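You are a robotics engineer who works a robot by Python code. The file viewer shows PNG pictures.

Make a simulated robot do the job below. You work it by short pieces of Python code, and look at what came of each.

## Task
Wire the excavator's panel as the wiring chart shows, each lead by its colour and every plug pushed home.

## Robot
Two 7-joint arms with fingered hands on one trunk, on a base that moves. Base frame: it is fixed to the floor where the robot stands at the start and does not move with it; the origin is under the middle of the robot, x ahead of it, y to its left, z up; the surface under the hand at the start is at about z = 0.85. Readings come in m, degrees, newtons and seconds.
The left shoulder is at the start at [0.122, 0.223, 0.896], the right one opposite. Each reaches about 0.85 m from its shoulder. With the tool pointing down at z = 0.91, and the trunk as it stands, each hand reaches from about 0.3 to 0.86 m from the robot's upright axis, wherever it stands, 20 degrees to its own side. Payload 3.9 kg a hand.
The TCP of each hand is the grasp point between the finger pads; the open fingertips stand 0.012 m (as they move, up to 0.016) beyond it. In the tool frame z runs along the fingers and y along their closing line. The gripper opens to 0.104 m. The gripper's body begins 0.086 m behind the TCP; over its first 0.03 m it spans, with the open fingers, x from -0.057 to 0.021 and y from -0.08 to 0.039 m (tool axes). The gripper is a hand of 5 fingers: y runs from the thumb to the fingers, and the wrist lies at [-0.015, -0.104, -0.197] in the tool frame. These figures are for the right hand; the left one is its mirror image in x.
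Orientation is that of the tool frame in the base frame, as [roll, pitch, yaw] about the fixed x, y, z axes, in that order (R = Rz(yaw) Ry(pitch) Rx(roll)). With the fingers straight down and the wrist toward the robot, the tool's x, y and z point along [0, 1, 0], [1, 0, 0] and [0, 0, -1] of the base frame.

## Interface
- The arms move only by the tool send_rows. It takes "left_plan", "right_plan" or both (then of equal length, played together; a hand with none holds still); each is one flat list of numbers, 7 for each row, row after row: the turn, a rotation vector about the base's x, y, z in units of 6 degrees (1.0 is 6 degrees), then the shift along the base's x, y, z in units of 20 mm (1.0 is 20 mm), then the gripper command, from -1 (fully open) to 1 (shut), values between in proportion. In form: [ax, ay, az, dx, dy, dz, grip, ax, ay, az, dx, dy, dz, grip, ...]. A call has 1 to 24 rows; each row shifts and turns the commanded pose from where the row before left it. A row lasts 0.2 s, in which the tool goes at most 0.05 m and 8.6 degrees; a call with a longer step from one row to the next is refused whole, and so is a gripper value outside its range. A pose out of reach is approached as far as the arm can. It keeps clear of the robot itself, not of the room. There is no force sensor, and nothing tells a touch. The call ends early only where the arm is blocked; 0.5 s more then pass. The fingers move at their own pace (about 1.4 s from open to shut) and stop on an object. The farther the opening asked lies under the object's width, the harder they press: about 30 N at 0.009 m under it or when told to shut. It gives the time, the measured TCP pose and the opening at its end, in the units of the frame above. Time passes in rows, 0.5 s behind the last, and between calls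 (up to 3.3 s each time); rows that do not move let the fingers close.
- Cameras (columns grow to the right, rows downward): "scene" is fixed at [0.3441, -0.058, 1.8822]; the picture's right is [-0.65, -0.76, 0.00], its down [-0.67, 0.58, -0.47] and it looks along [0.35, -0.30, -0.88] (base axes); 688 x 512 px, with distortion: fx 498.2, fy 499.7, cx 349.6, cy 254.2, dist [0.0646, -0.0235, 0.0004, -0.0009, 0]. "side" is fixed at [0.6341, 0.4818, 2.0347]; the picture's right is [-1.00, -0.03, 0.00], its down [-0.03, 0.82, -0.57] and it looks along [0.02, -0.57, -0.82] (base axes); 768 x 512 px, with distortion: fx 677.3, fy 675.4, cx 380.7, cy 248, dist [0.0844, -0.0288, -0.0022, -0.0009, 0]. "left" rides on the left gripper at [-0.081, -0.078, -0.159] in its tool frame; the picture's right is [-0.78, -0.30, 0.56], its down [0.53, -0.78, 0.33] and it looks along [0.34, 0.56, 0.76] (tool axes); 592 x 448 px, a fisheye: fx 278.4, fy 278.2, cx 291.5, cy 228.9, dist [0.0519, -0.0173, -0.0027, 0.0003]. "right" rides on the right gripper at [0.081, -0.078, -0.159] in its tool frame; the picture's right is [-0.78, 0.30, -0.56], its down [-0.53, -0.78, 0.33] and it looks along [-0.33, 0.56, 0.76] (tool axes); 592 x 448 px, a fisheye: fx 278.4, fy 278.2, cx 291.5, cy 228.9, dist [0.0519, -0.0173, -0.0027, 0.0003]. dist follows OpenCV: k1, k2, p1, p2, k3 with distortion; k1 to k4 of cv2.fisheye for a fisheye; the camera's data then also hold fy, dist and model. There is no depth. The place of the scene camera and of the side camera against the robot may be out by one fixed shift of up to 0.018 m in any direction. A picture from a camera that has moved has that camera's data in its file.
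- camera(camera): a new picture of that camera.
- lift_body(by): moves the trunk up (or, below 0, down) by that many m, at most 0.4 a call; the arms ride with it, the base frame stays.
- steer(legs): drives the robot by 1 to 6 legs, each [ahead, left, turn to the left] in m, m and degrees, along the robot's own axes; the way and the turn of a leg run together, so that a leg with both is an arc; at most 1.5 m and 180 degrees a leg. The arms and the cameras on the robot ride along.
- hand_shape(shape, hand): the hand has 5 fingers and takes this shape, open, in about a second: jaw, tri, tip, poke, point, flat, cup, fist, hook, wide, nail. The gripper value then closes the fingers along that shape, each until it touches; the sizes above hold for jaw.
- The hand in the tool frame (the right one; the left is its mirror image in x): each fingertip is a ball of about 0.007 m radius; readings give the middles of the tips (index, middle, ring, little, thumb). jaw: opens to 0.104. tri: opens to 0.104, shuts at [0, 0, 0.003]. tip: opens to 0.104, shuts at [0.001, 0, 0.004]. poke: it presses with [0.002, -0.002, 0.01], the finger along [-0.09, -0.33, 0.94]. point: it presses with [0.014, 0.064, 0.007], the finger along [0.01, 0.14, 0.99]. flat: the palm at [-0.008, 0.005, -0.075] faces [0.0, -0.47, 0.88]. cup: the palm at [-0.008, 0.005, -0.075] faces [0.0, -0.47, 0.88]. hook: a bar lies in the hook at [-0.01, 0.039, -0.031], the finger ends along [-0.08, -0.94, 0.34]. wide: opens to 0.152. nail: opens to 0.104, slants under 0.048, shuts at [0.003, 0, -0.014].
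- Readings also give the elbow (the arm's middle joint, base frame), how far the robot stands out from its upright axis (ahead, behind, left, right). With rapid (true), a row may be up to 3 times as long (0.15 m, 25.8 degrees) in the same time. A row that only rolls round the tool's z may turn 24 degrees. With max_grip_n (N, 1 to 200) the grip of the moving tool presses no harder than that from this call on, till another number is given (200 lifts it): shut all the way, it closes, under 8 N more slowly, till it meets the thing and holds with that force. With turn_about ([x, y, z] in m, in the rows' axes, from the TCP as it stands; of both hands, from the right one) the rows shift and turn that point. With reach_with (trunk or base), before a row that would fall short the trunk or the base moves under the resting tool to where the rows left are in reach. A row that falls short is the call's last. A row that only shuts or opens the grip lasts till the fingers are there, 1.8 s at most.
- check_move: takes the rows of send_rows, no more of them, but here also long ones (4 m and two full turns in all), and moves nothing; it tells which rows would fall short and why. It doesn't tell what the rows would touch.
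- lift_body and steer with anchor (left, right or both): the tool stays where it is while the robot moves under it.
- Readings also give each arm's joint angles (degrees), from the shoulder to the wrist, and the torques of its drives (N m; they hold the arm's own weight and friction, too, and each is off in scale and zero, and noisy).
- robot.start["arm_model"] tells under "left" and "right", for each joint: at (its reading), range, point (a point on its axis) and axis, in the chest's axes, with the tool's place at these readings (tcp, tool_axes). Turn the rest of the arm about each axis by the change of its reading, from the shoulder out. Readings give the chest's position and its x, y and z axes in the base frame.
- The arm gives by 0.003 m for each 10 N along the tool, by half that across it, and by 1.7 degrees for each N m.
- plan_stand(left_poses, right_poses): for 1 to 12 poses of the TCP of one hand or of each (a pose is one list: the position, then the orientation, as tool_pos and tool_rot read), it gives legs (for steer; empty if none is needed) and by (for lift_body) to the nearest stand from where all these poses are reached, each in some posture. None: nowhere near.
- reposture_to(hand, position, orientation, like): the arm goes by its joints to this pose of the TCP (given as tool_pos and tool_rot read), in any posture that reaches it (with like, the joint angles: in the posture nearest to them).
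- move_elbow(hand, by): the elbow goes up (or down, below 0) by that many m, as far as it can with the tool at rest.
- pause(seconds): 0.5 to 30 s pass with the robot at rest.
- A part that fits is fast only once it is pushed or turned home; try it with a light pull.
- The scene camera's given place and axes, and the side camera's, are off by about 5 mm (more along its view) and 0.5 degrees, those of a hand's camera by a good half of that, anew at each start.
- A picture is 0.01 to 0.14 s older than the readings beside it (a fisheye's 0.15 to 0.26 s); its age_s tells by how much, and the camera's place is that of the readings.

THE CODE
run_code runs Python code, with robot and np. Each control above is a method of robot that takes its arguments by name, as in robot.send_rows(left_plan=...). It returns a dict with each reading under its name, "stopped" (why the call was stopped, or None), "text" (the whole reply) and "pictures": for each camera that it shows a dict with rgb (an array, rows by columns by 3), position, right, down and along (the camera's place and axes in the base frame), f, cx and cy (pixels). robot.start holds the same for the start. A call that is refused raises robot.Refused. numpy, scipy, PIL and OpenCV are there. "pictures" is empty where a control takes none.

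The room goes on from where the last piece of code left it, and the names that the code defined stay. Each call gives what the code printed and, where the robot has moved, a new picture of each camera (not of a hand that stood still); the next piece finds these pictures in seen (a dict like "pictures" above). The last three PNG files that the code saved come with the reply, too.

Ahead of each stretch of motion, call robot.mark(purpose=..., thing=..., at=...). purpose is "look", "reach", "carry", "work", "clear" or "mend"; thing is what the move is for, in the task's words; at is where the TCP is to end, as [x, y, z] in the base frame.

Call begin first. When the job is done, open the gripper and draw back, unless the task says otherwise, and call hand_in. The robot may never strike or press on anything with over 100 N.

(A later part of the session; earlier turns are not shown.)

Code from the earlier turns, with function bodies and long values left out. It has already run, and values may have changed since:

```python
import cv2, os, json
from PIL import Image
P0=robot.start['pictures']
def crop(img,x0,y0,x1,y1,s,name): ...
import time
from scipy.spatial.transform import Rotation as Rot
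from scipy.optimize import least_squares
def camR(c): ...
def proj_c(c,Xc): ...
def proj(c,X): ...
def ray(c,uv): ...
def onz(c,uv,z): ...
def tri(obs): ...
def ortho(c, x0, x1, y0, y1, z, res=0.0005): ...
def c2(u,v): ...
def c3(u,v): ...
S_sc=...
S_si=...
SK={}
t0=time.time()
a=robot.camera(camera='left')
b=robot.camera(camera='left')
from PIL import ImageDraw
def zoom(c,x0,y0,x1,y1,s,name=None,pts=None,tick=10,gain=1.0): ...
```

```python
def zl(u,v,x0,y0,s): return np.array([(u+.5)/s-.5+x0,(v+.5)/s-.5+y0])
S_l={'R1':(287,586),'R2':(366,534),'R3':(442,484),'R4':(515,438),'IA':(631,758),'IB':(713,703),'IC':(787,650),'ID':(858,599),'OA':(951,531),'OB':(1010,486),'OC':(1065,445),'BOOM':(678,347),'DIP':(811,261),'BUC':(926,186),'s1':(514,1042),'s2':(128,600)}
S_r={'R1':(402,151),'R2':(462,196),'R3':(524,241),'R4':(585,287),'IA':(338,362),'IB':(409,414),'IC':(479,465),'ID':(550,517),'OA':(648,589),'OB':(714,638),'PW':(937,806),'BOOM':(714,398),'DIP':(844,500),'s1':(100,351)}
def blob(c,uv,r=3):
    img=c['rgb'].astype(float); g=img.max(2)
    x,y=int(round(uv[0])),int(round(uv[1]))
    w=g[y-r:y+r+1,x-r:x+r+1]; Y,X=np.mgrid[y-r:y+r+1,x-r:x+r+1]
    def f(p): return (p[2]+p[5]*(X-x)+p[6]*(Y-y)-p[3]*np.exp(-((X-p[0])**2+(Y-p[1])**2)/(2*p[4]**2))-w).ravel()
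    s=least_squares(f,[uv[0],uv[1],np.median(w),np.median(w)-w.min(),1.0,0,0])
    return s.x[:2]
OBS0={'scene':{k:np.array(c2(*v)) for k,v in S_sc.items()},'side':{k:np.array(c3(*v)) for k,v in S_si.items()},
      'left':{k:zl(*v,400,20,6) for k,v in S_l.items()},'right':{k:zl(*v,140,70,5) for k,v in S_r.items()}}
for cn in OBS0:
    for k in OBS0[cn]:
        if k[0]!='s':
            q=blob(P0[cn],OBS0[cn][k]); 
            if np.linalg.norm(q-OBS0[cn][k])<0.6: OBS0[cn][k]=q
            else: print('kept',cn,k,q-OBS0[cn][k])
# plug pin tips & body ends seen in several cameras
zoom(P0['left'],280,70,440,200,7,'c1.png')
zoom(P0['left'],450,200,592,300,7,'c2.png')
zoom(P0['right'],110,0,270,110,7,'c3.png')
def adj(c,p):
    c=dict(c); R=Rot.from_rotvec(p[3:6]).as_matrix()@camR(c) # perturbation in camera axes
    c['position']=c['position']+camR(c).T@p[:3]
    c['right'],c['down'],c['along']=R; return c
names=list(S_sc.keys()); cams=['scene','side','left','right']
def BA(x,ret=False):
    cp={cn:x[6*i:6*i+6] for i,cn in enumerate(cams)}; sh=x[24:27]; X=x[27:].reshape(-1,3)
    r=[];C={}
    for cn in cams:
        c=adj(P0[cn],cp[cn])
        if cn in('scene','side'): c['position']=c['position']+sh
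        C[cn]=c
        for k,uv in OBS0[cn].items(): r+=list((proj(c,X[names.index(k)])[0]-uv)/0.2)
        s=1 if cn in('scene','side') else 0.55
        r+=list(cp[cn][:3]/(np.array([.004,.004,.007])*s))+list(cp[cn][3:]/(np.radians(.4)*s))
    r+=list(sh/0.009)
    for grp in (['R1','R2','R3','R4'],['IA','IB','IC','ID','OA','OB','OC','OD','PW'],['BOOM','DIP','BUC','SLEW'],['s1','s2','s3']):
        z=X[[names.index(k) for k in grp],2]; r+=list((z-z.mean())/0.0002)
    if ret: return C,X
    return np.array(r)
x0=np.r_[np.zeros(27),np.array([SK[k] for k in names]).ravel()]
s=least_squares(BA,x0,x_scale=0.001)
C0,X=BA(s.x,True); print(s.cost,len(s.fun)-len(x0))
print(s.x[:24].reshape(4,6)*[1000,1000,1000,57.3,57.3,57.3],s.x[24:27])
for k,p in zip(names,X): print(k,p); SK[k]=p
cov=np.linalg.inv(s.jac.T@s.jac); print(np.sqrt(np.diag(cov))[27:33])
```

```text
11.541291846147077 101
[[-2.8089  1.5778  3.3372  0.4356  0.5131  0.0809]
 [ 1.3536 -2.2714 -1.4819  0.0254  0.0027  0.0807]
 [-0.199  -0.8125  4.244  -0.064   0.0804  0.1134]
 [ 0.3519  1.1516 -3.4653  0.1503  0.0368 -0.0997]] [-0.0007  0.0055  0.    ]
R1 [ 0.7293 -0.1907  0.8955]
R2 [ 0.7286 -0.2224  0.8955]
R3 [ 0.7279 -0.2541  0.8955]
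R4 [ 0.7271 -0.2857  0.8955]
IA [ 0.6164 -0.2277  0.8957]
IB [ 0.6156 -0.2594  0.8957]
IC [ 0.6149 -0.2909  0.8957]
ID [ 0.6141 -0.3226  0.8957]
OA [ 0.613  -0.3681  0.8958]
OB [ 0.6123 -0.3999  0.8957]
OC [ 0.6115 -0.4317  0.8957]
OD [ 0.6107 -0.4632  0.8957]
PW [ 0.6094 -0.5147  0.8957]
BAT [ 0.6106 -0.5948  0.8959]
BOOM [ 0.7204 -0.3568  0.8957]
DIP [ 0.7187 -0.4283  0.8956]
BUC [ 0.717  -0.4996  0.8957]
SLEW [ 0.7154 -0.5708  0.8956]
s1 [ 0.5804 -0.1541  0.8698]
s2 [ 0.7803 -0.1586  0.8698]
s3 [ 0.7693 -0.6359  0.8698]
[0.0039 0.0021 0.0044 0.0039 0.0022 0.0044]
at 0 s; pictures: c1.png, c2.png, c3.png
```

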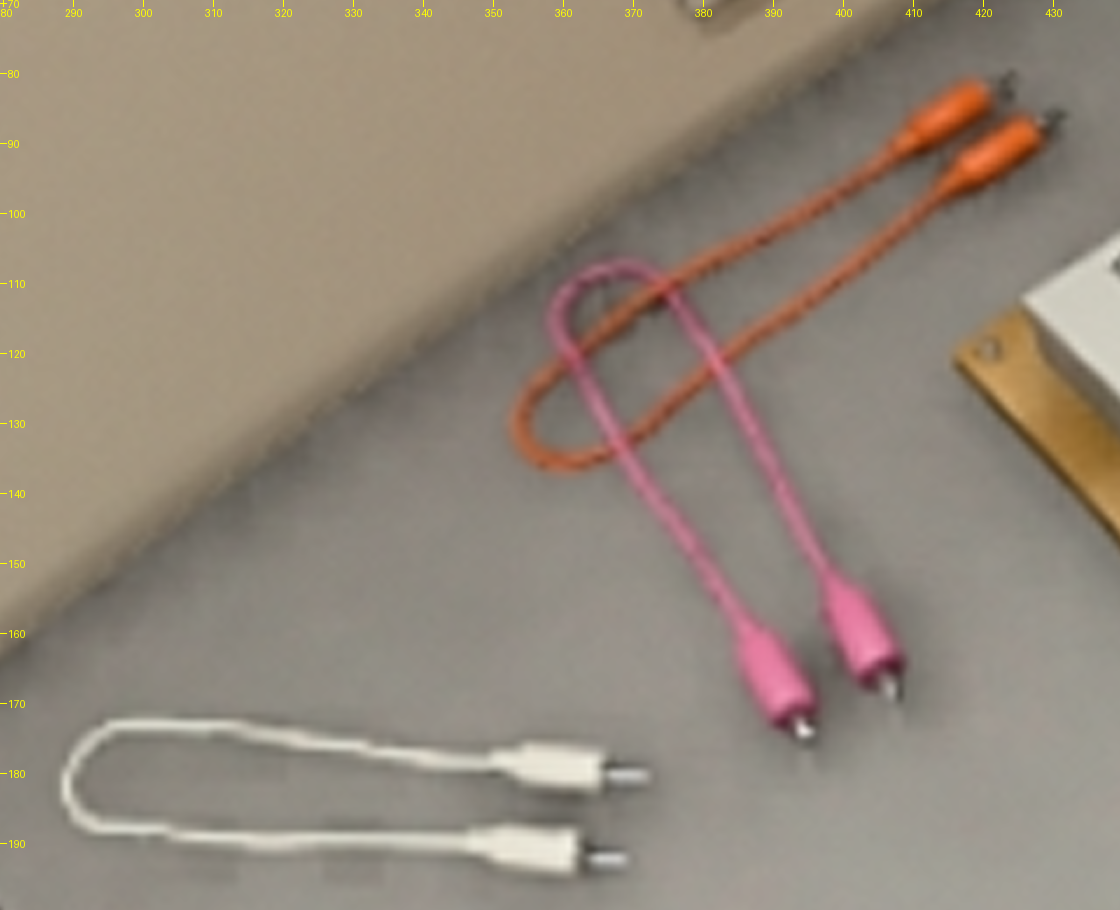

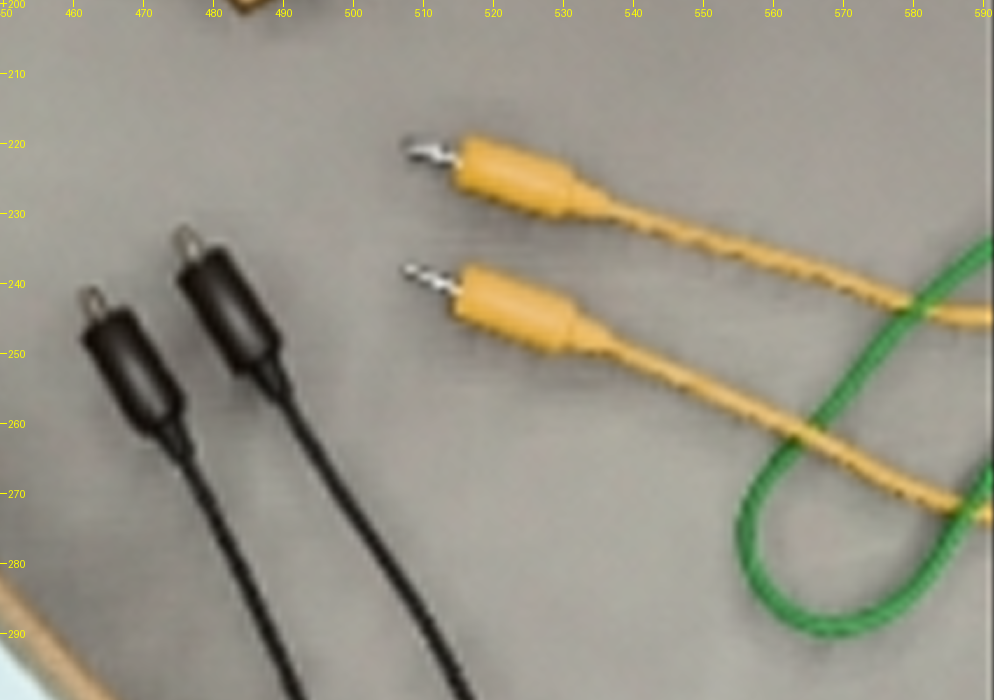

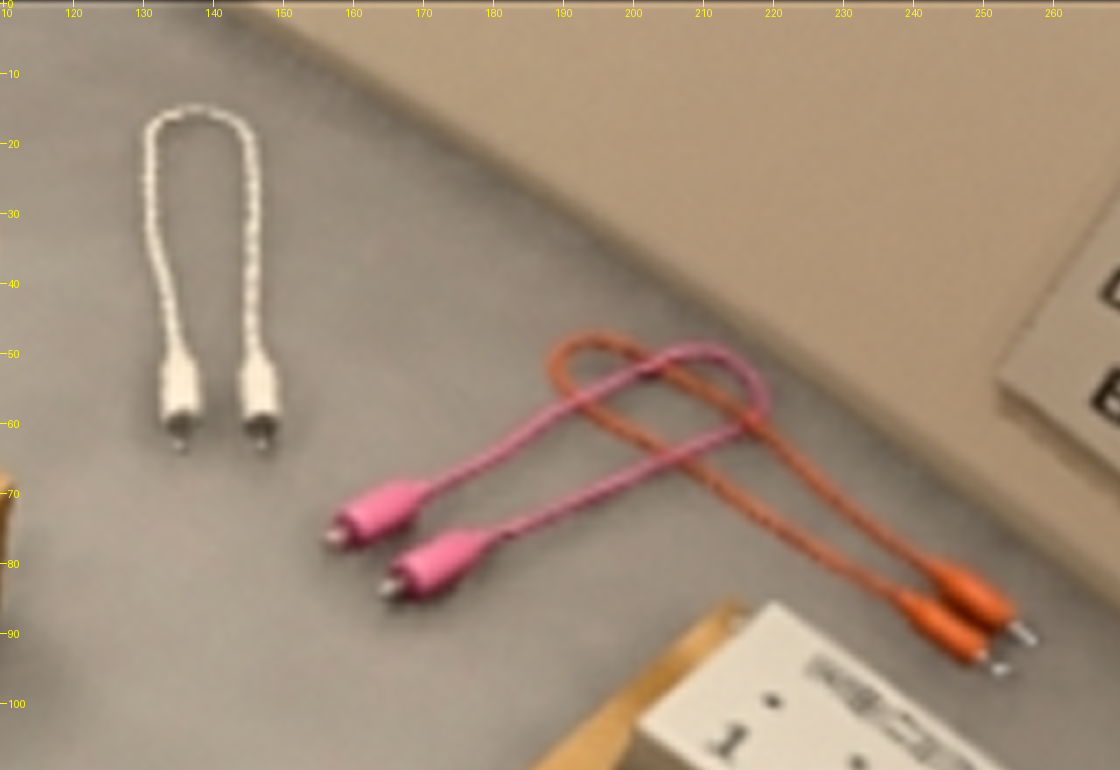

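```python
def BA2(x,ret=False):
    if ret: return BA(x,True)
    r=list(BA(x)); X=x[27:].reshape(-1,3); g=lambda k:X[names.index(k)]
    for a,b,d in (('R1','R4',0.096),('IA','ID',0.096),('OA','OD',0.096),('BOOM','SLEW',0.216)):
        r.append((np.linalg.norm(g(a)-g(b))-d)/0.0004)
    return np.array(r)
s2=least_squares(BA2,s.x,x_scale=0.001)
C0,X=BA2(s2.x,True); print(s2.cost)
print(s2.x[:24].reshape(4,6)*[1000,1000,1000,57.3,57.3,57.3],s2.x[24:27])
for k,p in zip(names,X): print(k,p); SK[k]=p
print(tri([(C0['left'],zl(648,775,280,70,7)),(C0['right'],zl(262,443,110,0,7))]))
print(tri([(C0['left'],zl(405,149,450,200,7)),(C0['right'],zl(311,217,80,120,5))]))
print(tri([(C0['left'],zl(510,1090,400,20,6)),(C0['right'],zl(68,362,140,70,5)),(C0['side'],c3(772,912))]))
def orthoz(c,cx,cy,z,h=0.05,res=0.0002,tick=0.01,gain=1.0,pts=None):
    im=ortho(c,cx-h+1e-9,cx+h,cy-h+1e-9,cy+h,z,res)
    if gain!=1.0: im=(255*(im/255.)**(1/gain)).astype(np.uint8)
    im=Image.fromarray(im); d=ImageDraw.Draw(im)
    for x in np.arange(np.ceil((cx-h)/tick),(cx+h)/tick)*tick:
        Y=(cx+h-x)/res; d.line([0,Y,6,Y],fill=(255,255,0)); d.text((8,Y-5),'%.2f'%x,fill=(255,255,0))
    for y in np.arange(np.ceil((cy-h)/tick),(cy+h)/tick)*tick:
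        X=(cy+h-y)/res; d.line([X,0,X,6],fill=(255,255,0)); d.text((X-12,7),'%.2f'%y,fill=(255,255,0))
    if pts is not None:
        for p in pts:
            X=(cy+h-p[1])/res;Y=(cx+h-p[0])/res
            d.line([X-5,Y,X+5,Y],fill=(0,255,255));d.line([X,Y-5,X,Y+5],fill=(0,255,255))
    return im
def tile(ims,n,name):
    w=max(i.size[0] for i in ims);h=max(i.size[1] for i in ims)
    T=Image.new('RGB',(w*n,h*((len(ims)+n-1)//n)))
    for j,i in enumerate(ims): T.paste(i,((j%n)*w,(j//n)*h))
    T.save(name)
tile([orthoz(C0[k],0.5,-0.16,0.862,0.06) for k in cams],2,'c1.png')
tile([orthoz(C0[k],0.74,0.0,0.862,0.06) for k in cams],2,'c2.png')
Image.fromarray(ortho(C0['scene'],0.2,1.0,-0.9,0.3,0.858,0.001)).save('o2.png')
```

```text
12.361399771777798
[[-1.7871  1.1253  2.8791  0.3879  0.465   0.0997]
 [ 0.7132 -1.2412 -4.9573  0.0099  0.0605  0.0668]
 [-0.7905 -0.726   5.4556 -0.0743  0.0852  0.1327]
 [ 0.7446  1.9401 -2.8155  0.1903  0.0089 -0.0862]] [0.0002 0.0081 0.0035]
R1 [ 0.733  -0.1914  0.8913]
R2 [ 0.7323 -0.2233  0.8913]
R3 [ 0.7316 -0.2553  0.8913]
R4 [ 0.7308 -0.2872  0.8913]
IA [ 0.6191 -0.2287  0.8916]
IB [ 0.6183 -0.2607  0.8916]
IC [ 0.6176 -0.2925  0.8916]
ID [ 0.6167 -0.3245  0.8915]
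OA [ 0.6157 -0.3704  0.8916]
OB [ 0.615  -0.4025  0.8916]
OC [ 0.6142 -0.4345  0.8916]
OD [ 0.6134 -0.4663  0.8916]
PW [ 0.6121 -0.5183  0.8915]
BAT [ 0.6133 -0.5993  0.8916]
BOOM [ 0.724  -0.3589  0.8915]
DIP [ 0.7224 -0.4311  0.8915]
BUC [ 0.7207 -0.5031  0.8915]
SLEW [ 0.719  -0.5749  0.8915]
s1 [ 0.5828 -0.1545  0.8654]
s2 [ 0.7844 -0.159   0.8654]
s3 [ 0.7735 -0.6407  0.8655]
(array([ 0.7307, -0.0057,  0.8641]), [array([-0., -0.]), array([-0.,  0.])])
(array([ 0.5252, -0.1573,  0.8609]), [array([-0. , -0.3]), array([-0.3,  0.1])])
(array([ 0.5738, -0.147 ,  0.861 ]), [array([ 0.3, -0.4]), array([-0.2,  0. ]), array([-0. ,  0.3])])
at 0 s; pictures: c1.png, c2.png, o2.png
```

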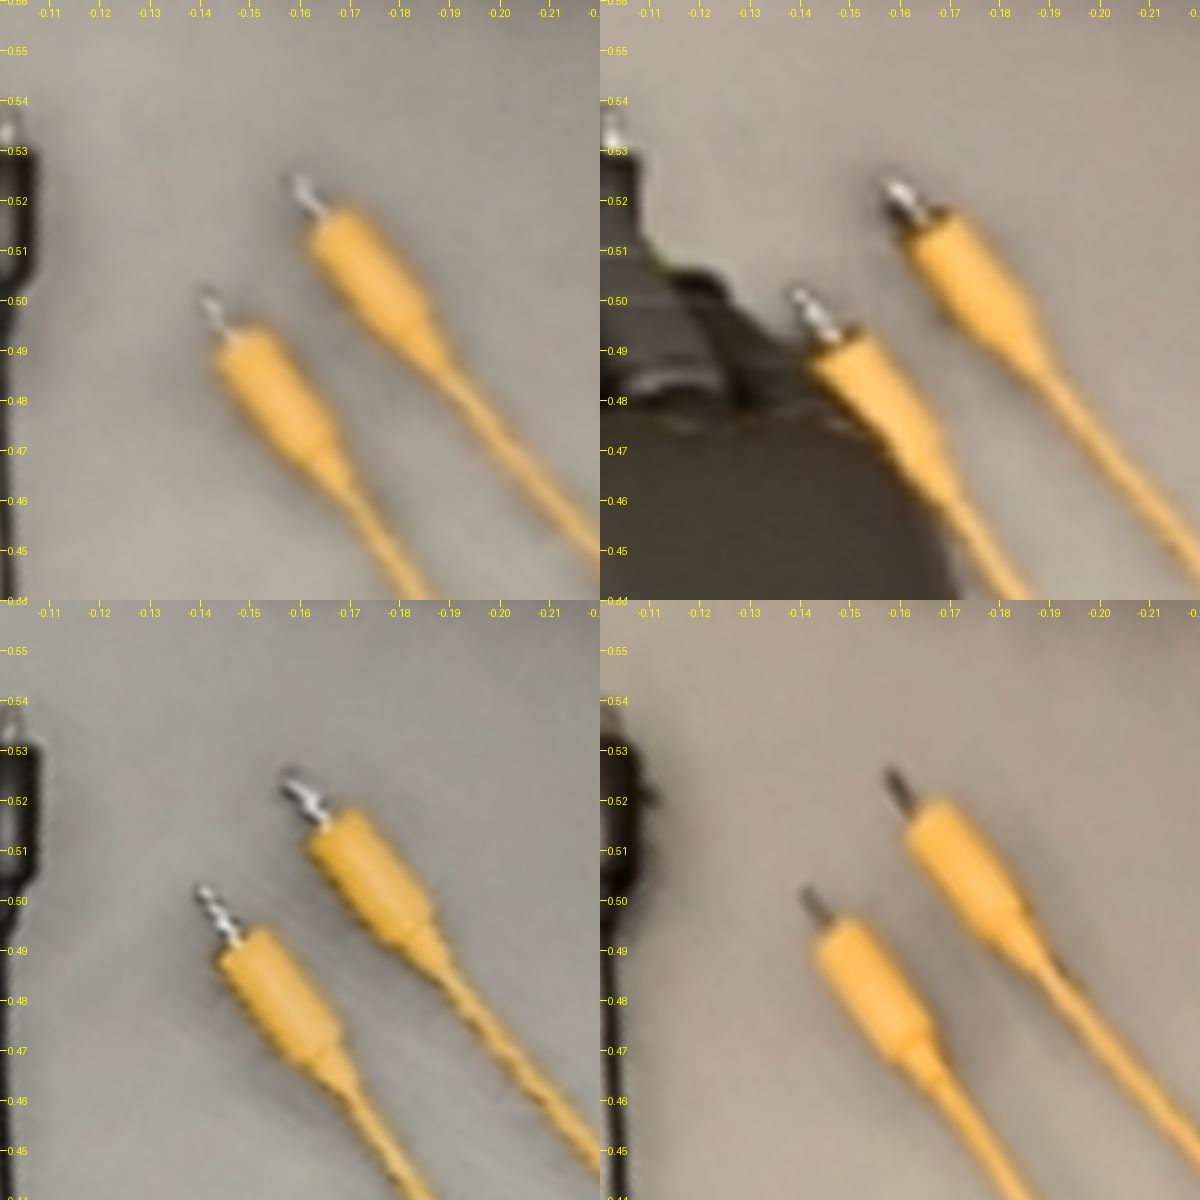

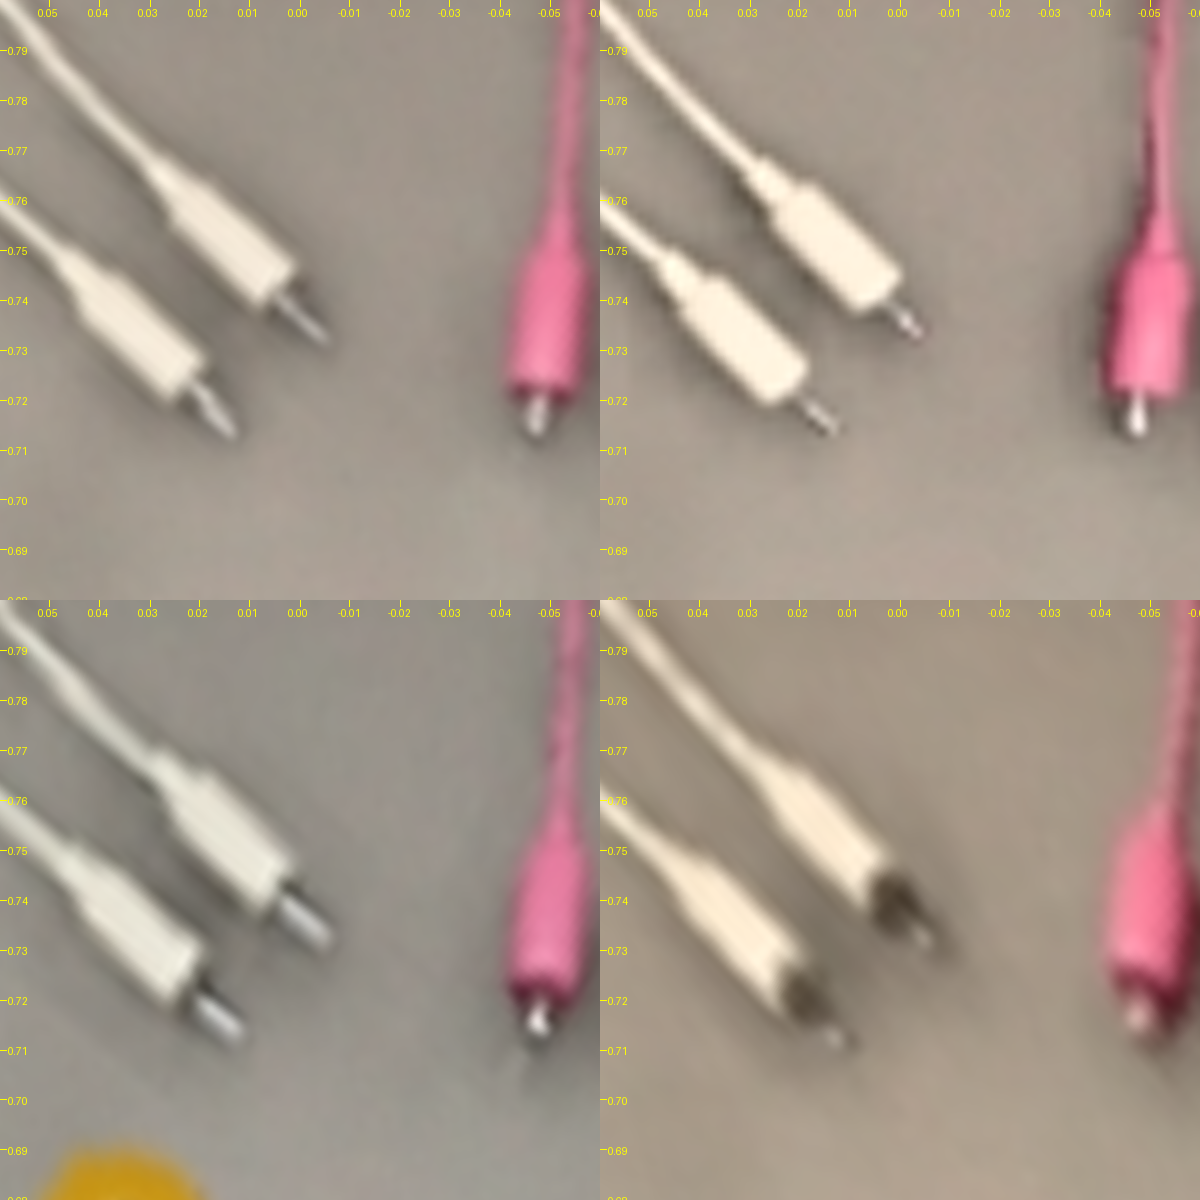

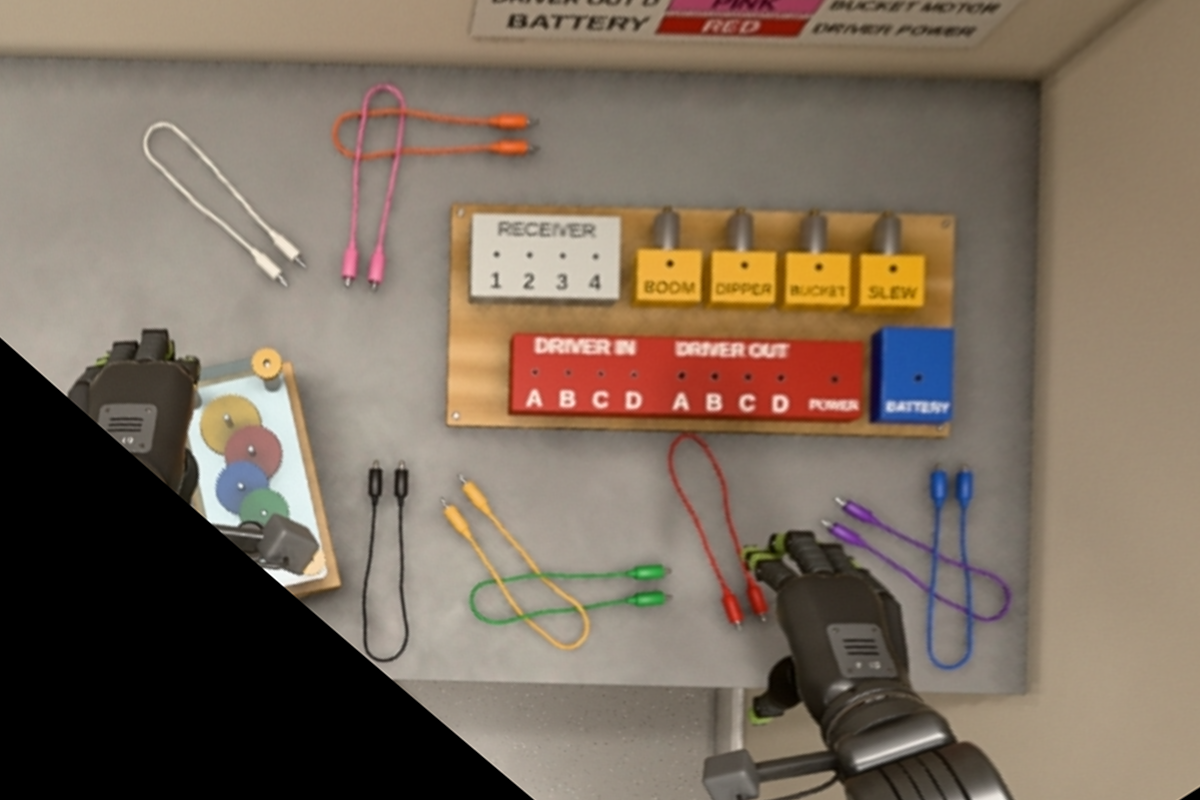

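```python
AM=robot.start['arm_model']
def rotm(a,t):
    a=np.asarray(a);K=np.array([[0,-a[2],a[1]],[a[2],0,-a[0]],[-a[1],a[0],0]])
    return np.eye(3)+np.sin(t)*K+(1-np.cos(t))*K@K
def orthn(R):
    U,S,Vt=np.linalg.svd(R); return U@Vt
ARM={}
for h in('left','right'):
    m=AM[h]; ax=np.array(m['axis']);ax/=np.linalg.norm(ax,axis=1)[:,None]
    ARM[h]=dict(q0=np.radians(m['at']),lim=np.radians(m['range']),p=np.array(m['point']),ax=ax,tcp=np.array(m['tcp']),R=orthn(np.array(m['tool_axes']).T))
def fk(h,q,chest):
    m=ARM[h];R=chest[1].copy();t=chest[0].copy();P=[];A=[]
    for i in range(7):
        P.append(R@m['p'][i]+t);A.append(R@m['ax'][i])
        Ri=rotm(m['ax'][i],q[i]-m['q0'][i]);t=t+R@(m['p'][i]-Ri@m['p'][i]);R=R@Ri
    return R@m['tcp']+t,R@m['R'],np.array(P),np.array(A)
def chest_of(r): return (np.array(r['chest position']),orthn(np.array(r['chest axes']).T))
def Rrpy(e): return Rot.from_euler('xyz',e,degrees=True).as_matrix()
def rpy(R): return Rot.from_matrix(R).as_euler('xyz',degrees=True)
CH=chest_of(robot.start)
for h in ARM:
    p,R,P,A=fk(h,ARM[h]['q0'],CH); print(h,p,rpy(R)); print(P)
    print('in tool frame',(P[4:]-p)@R, A[6]@R)
    p,R,P,A=fk(h,np.zeros(7),(np.zeros(3),np.eye(3))); print('zero',p,'\n',P,'\n',A)
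print(robot.plan_stand(right_poses=[[0.62,-0.4,0.92,180,0,90]]))
print(robot.check_move(right_plan=[0,0,0,10,0,-10,-1]))
```

```text
left [0.4896 0.0716 1.1571] [179.9564   0.0336  90.0397]
[[0.1228 0.1531 0.8959]
 [0.1227 0.2226 0.8959]
 [0.1834 0.2503 0.9681]
 [0.3235 0.2967 1.1448]
 [0.3513 0.2377 1.2189]
 [0.385  0.0866 1.3543]
 [0.4182 0.0866 1.3103]]
in tool frame [[ 0.1662 -0.1381 -0.062 ]
 [ 0.015  -0.1045 -0.1973]
 [ 0.015  -0.0713 -0.1533]] [ 0.     -0.6019 -0.7986]
zero [ 0.0047  0.2083 -0.8506] 
 [[ 0.038   0.1547 -0.0001]
 [ 0.0381  0.2242 -0.0002]
 [ 0.0383  0.2241 -0.0984]
 [ 0.0588  0.2238 -0.3277]
 [ 0.039   0.2237 -0.4245]
 [ 0.0395  0.2235 -0.6301]
 [ 0.0396  0.2235 -0.6852]] 
 [[-0.0005 -1.      0.0012]
 [ 1.     -0.0004  0.0023]
 [-0.0022  0.0012  1.    ]
 [-0.0005 -1.      0.0011]
 [-0.0022  0.0011  1.    ]
 [-0.0004 -1.      0.0011]
 [-0.0022  0.0011  1.    ]]
right [ 0.3605 -0.3497  1.1251] [179.9692   0.051   89.9836]
[[ 0.1227 -0.1539  0.8959]
 [ 0.1228 -0.2235  0.8959]
 [ 0.1123 -0.3045  0.9506]
 [ 0.0986 -0.4847  1.093 ]
 [ 0.1476 -0.4572  1.1742]
 [ 0.256  -0.3644  1.3223]
 [ 0.2891 -0.3645  1.2784]]
in tool frame [[-0.1077 -0.2128 -0.0491]
 [-0.015  -0.1044 -0.1972]
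 [-0.015  -0.0713 -0.1533]] [0.     0.6018 0.7987]
zero [ 0.0045 -0.208  -0.8501] 
 [[ 0.0378 -0.1523  0.0002]
 [ 0.0378 -0.2219  0.0003]
 [ 0.038  -0.222  -0.098 ]
 [ 0.0586 -0.2223 -0.3273]
 [ 0.0388 -0.2225 -0.424 ]
 [ 0.0393 -0.2227 -0.6297]
 [ 0.0394 -0.2228 -0.6847]] 
 [[-0.0005 -1.      0.0012]
 [-1.      0.0006 -0.0022]
 [ 0.0022 -0.0012 -1.    ]
 [-0.0006 -1.      0.0012]
 [ 0.0023 -0.0012 -1.    ]
 [-0.0006 -1.      0.0013]
 [ 0.0023 -0.0013 -1.    ]]
{'stopped': None, 'text': 'legs: []\nby: 0.0', 'legs': [], 'by': 0.0, 'pictures': {}}
{'stopped': None, 'text': 'every row is in reach\nright fingertips at the last pose, as now bent (base frame): [[0.619, -0.344, 0.922], [0.62, -0.361, 0.921], [0.62, -0.378, 0.925], [0.618, -0.393, 0.944], [0.502, -0.35, 0.923]]', 'every row is in reach': '', 'right fingertips at the last pose, as now bent (base frame)': [[0.619, -0.344, 0.922], [0.62, -0.361, 0.921], [0.62, -0.378, 0.925], [0.618, -0.393, 0.944], [0.502, -0.35, 0.923]], 'pictures': {}}
at 0 s; pictures: scene, side
```

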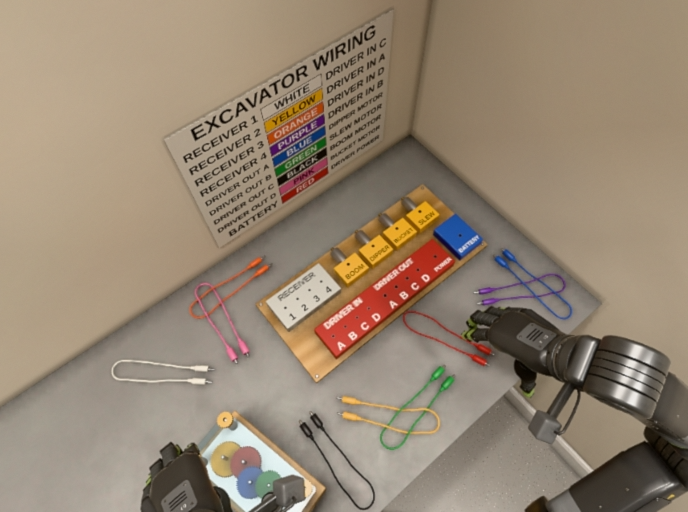

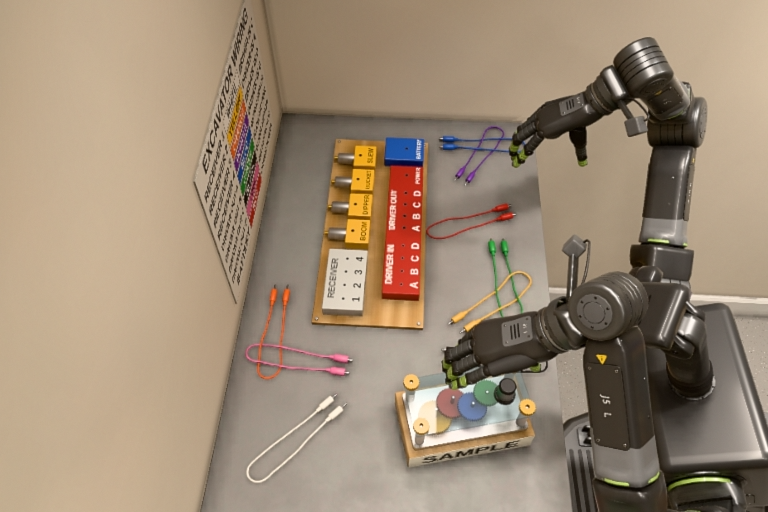

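```python
robot.mark(purpose='reach',thing='the leads\' plugs (pinch shape)',at=[0.363,-0.351,1.123])
r=robot.hand_shape(shape='tip',hand='right')
print(r['text'])
```

```text
t: 0.9
left_tool_pos: [0.491, 0.0713, 1.1557]
left_tool_rot: [-179.9, -0.1, 90.0]
left_opening: 0.1038
left_shape: jaw
left_fingertips: [[-0.0058, 0.0579, 0.0025], [0.0113, 0.0592, 0.0041], [0.0282, 0.0601, 0.0006], [0.0438, 0.057, -0.0189], [-0.0006, -0.059, 0.002]]
left_joint angles: [163.4, 16.3, -71.2, 67.8, 93.7, -115.3, 54.4]
left_joint torques: [11.14, 0.75, 3.17, -1.84, -0.51, 0.38, 0.13]
left_elbow: [0.3246, 0.2985, 1.1445]
right_tool_pos: [0.3624, -0.3504, 1.1232]
right_tool_rot: [-179.8, -0.2, 90.0]
right_opening: 0.1031
right_shape: tip
right_fingertips: [[0.0016, 0.0581, 0.0036], [-0.009, -0.0044, -0.0421], [-0.0248, -0.0076, -0.0514], [-0.0364, -0.0082, -0.0558], [-0.0007, -0.0594, 0.002]]
right_joint angles: [34.3, 124.5, 49.3, 91.6, -57.8, 105.0, -152.1]
right_joint torques: [3.03, 8.83, 2.44, -4.8, -0.39, -1.08, -0.03]
right_elbow: [0.0966, -0.4868, 1.0941]
trunk travel left (down, up): [-0.05, 0.341]
robot x, y, heading: [0.0, 0.001, -0.2]
stands out: [0.567, 0.458, 0.373, 0.563]
chest position: [0.088, -0.0016, 0.911]
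chest axes: [[0.9165, 0.0005, -0.4001], [0.0, 1.0, 0.0013], [0.4001, -0.0012, 0.9165]]
at 1 s; pictures: scene, side
```

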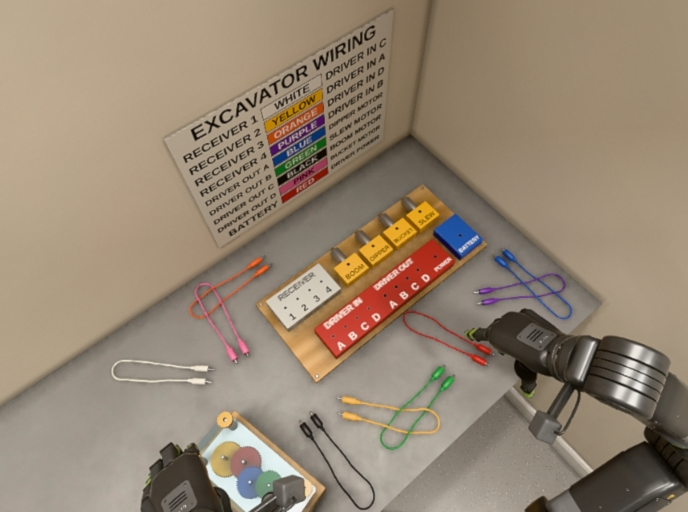

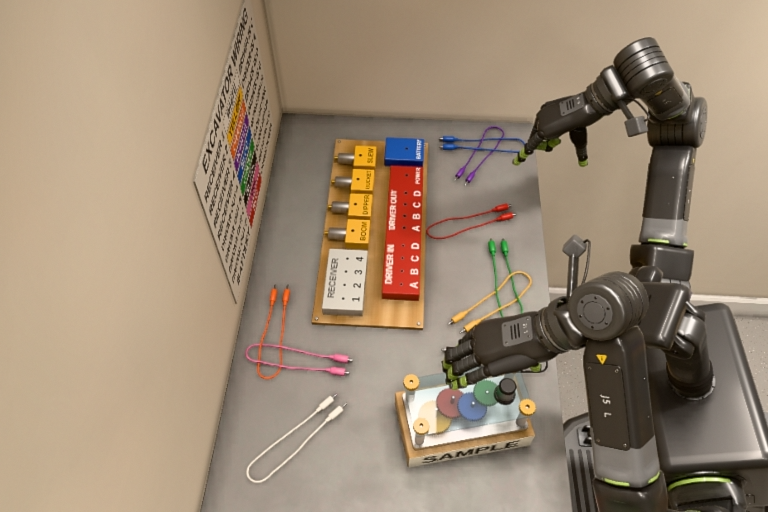

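```python
def snap(*cn):
    return {c:robot.camera(camera=c)['pictures'][c] for c in cn}
Q=snap('right','side','scene','left')
zoom(Q['right'],200,130,520,400,4,'c1.png',tick=20,gain=1.8)
zoom(Q['side'],490,70,670,190,7,'c2.png',gain=1.8)
zoom(Q['scene'],450,290,600,450,7,'c3.png',gain=1.8)
```

```text
at 1 s; pictures: c1.png, c2.png, c3.png
```

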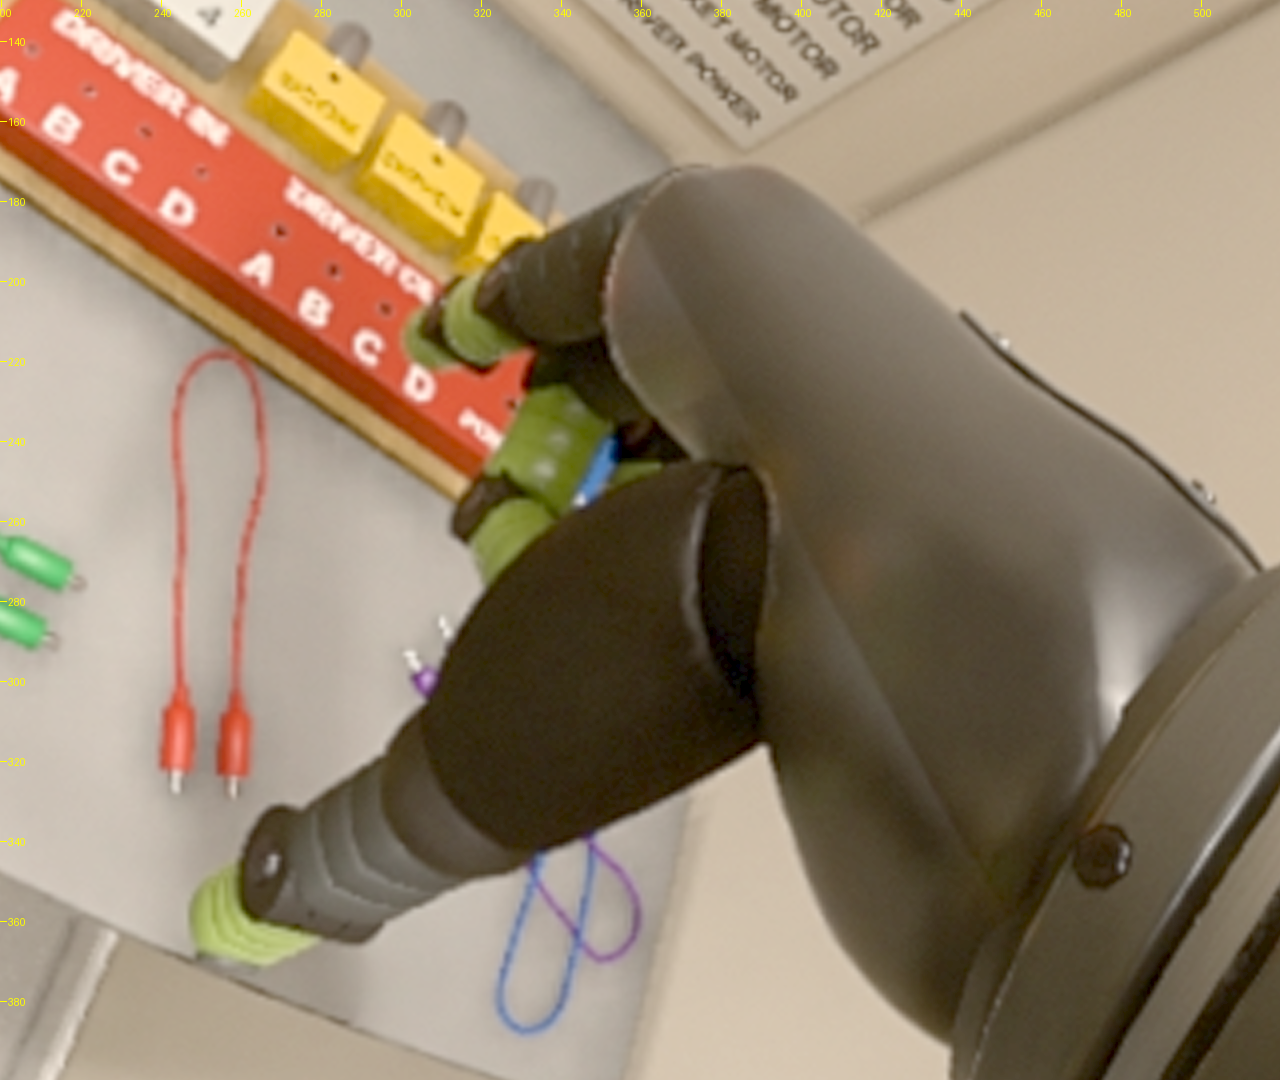

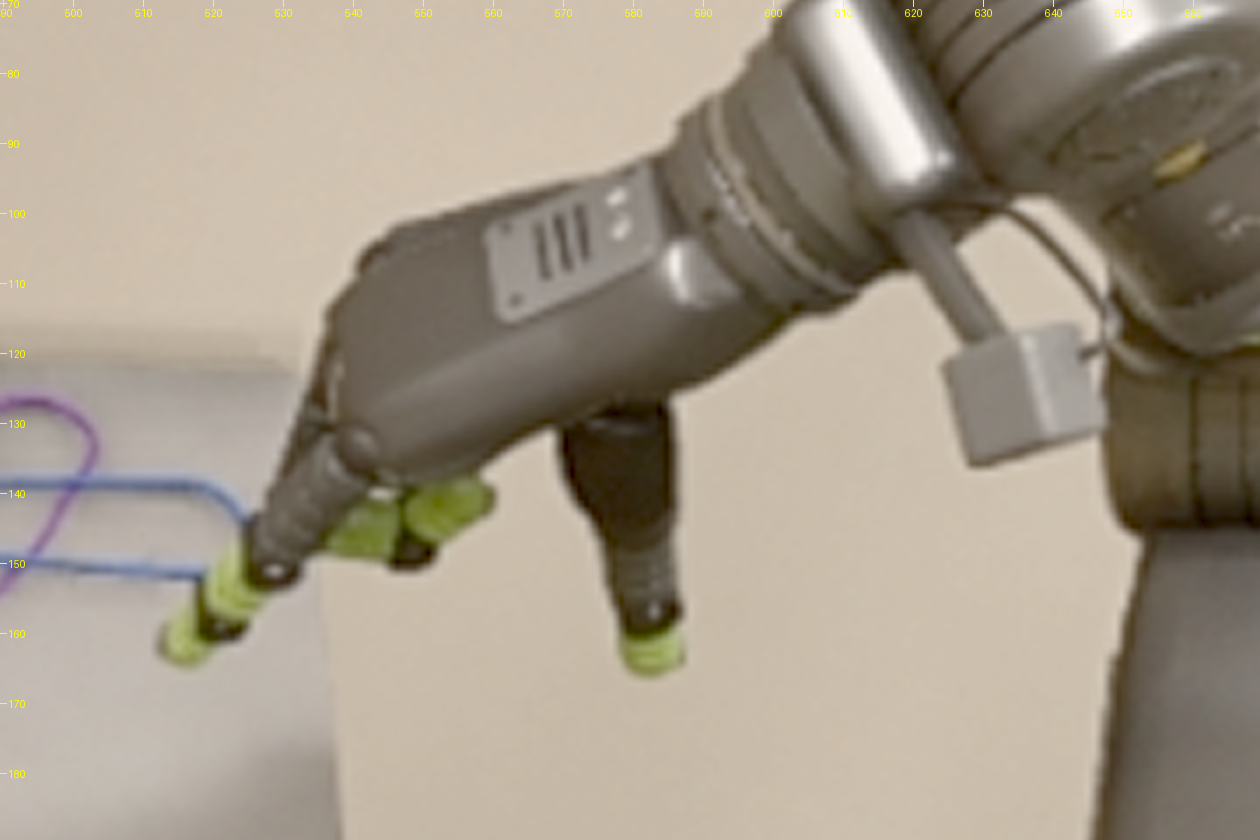

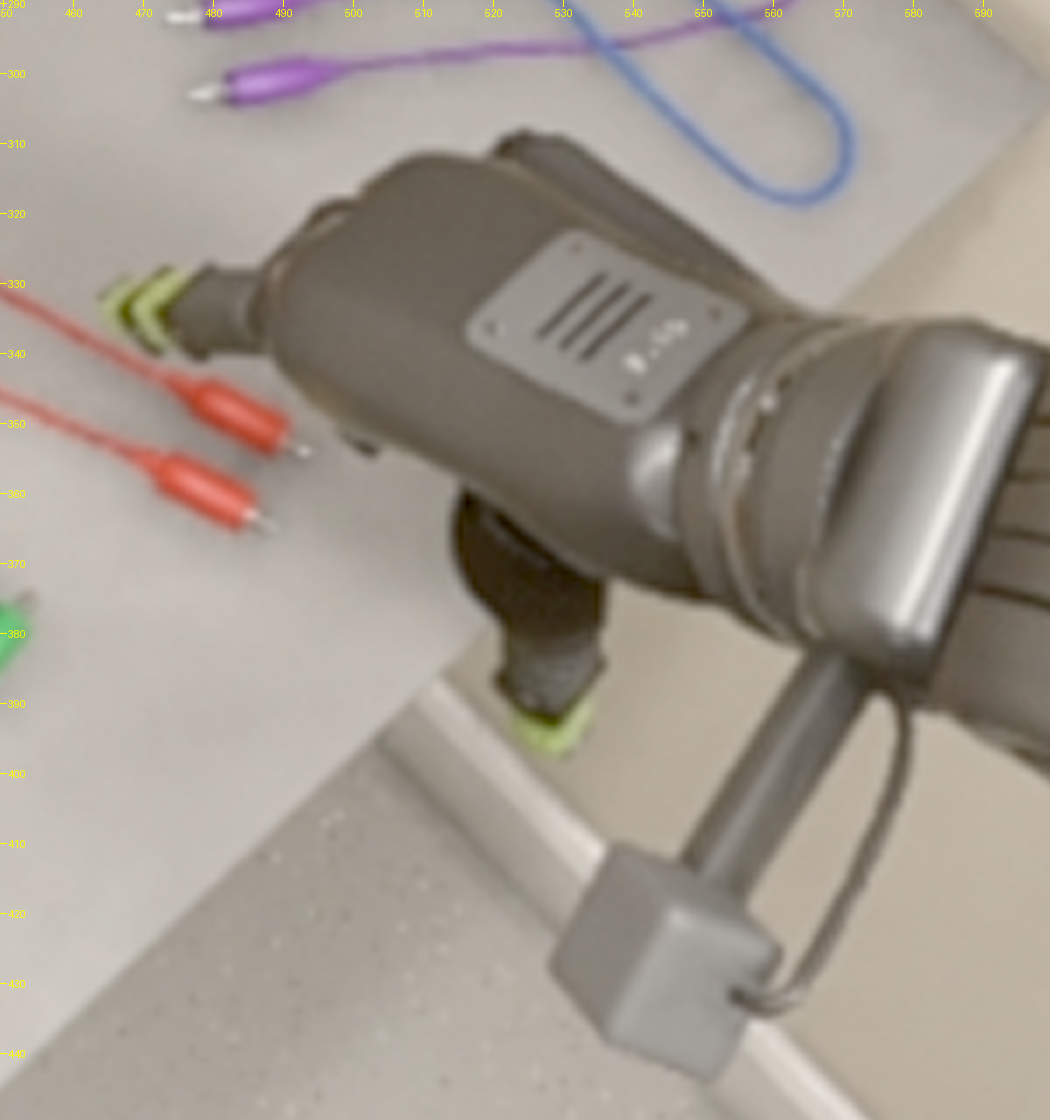

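```python
ZP=0.861
# rough plug centres (x,y) and pin heading, from the plan view
def o2(u,v): return np.array([1.0-v/1000,0.3-u/1000])
raw={'white':[((269,266),(286,286)),((286,248),(304,266))],'pink':[((350,262),(347,289)),((377,266),(374,291))],
'orange':[((513,121),(538,122)),((513,147),(538,148))],'black':[((376,484),(377,460)),((402,484),(402,460))],
'yellow':[((457,520),(443,499)),((475,497),(461,475))],'green':[((649,572),(672,570)),((649,599),(672,598))],
'red':[((733,607),(739,631)),((758,600),(765,624))],'purple':[((848,535),(823,521)),((860,511),(836,497))],'blue':[((938,487),(938,463)),((964,487),(965,463))]}
PL={}
for k,v in raw.items():
    for i,(a,b) in enumerate(v):
        c=o2(*a);d=o2(*b)-c; PL[k,i]=(np.r_[c,ZP],np.degrees(np.arctan2(d[1],d[0])))
        print(k,i,PL[k,i])
zoom(P0['side'],380,350,560,480,6,'c1.png')
zoom(P0['left'],300,190,500,390,5,'c2.png')
zoom(P0['right'],0,0,130,190,6,'c3.png')
```

```text
white 0 (array([0.734, 0.031, 0.861]), np.float64(-139.63546342690273))
white 1 (array([0.752, 0.014, 0.861]), np.float64(-135.0))
pink 0 (array([ 0.738, -0.05 ,  0.861]), np.float64(173.65980825409008))
pink 1 (array([ 0.734, -0.077,  0.861]), np.float64(173.15722658736902))
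orange 0 (array([ 0.879, -0.213,  0.861]), np.float64(-92.29061004263853))
orange 1 (array([ 0.853, -0.213,  0.861]), np.float64(-92.29061004263853))
black 0 (array([ 0.516, -0.076,  0.861]), np.float64(-2.3859440303888126))
black 1 (array([ 0.516, -0.102,  0.861]), np.float64(0.0))
yellow 0 (array([ 0.48 , -0.157,  0.861]), np.float64(33.690067525979785))
yellow 1 (array([ 0.503, -0.175,  0.861]), np.float64(32.471192290848386))
green 0 (array([ 0.428, -0.349,  0.861]), np.float64(-85.0302592718897))
green 1 (array([ 0.401, -0.349,  0.861]), np.float64(-87.51044707800085))
red 0 (array([ 0.393, -0.433,  0.861]), np.float64(-165.96375653207352))
red 1 (array([ 0.4  , -0.458,  0.861]), np.float64(-163.73979529168807))
purple 0 (array([ 0.465, -0.548,  0.861]), np.float64(60.751173663453145))
purple 1 (array([ 0.489, -0.56 ,  0.861]), np.float64(59.743562836470744))
blue 0 (array([ 0.513, -0.638,  0.861]), np.float64(0.0))
blue 1 (array([ 0.513, -0.664,  0.861]), np.float64(-2.3859440303890884))
at 1 s; pictures: c1.png, c2.png, c3.png
```

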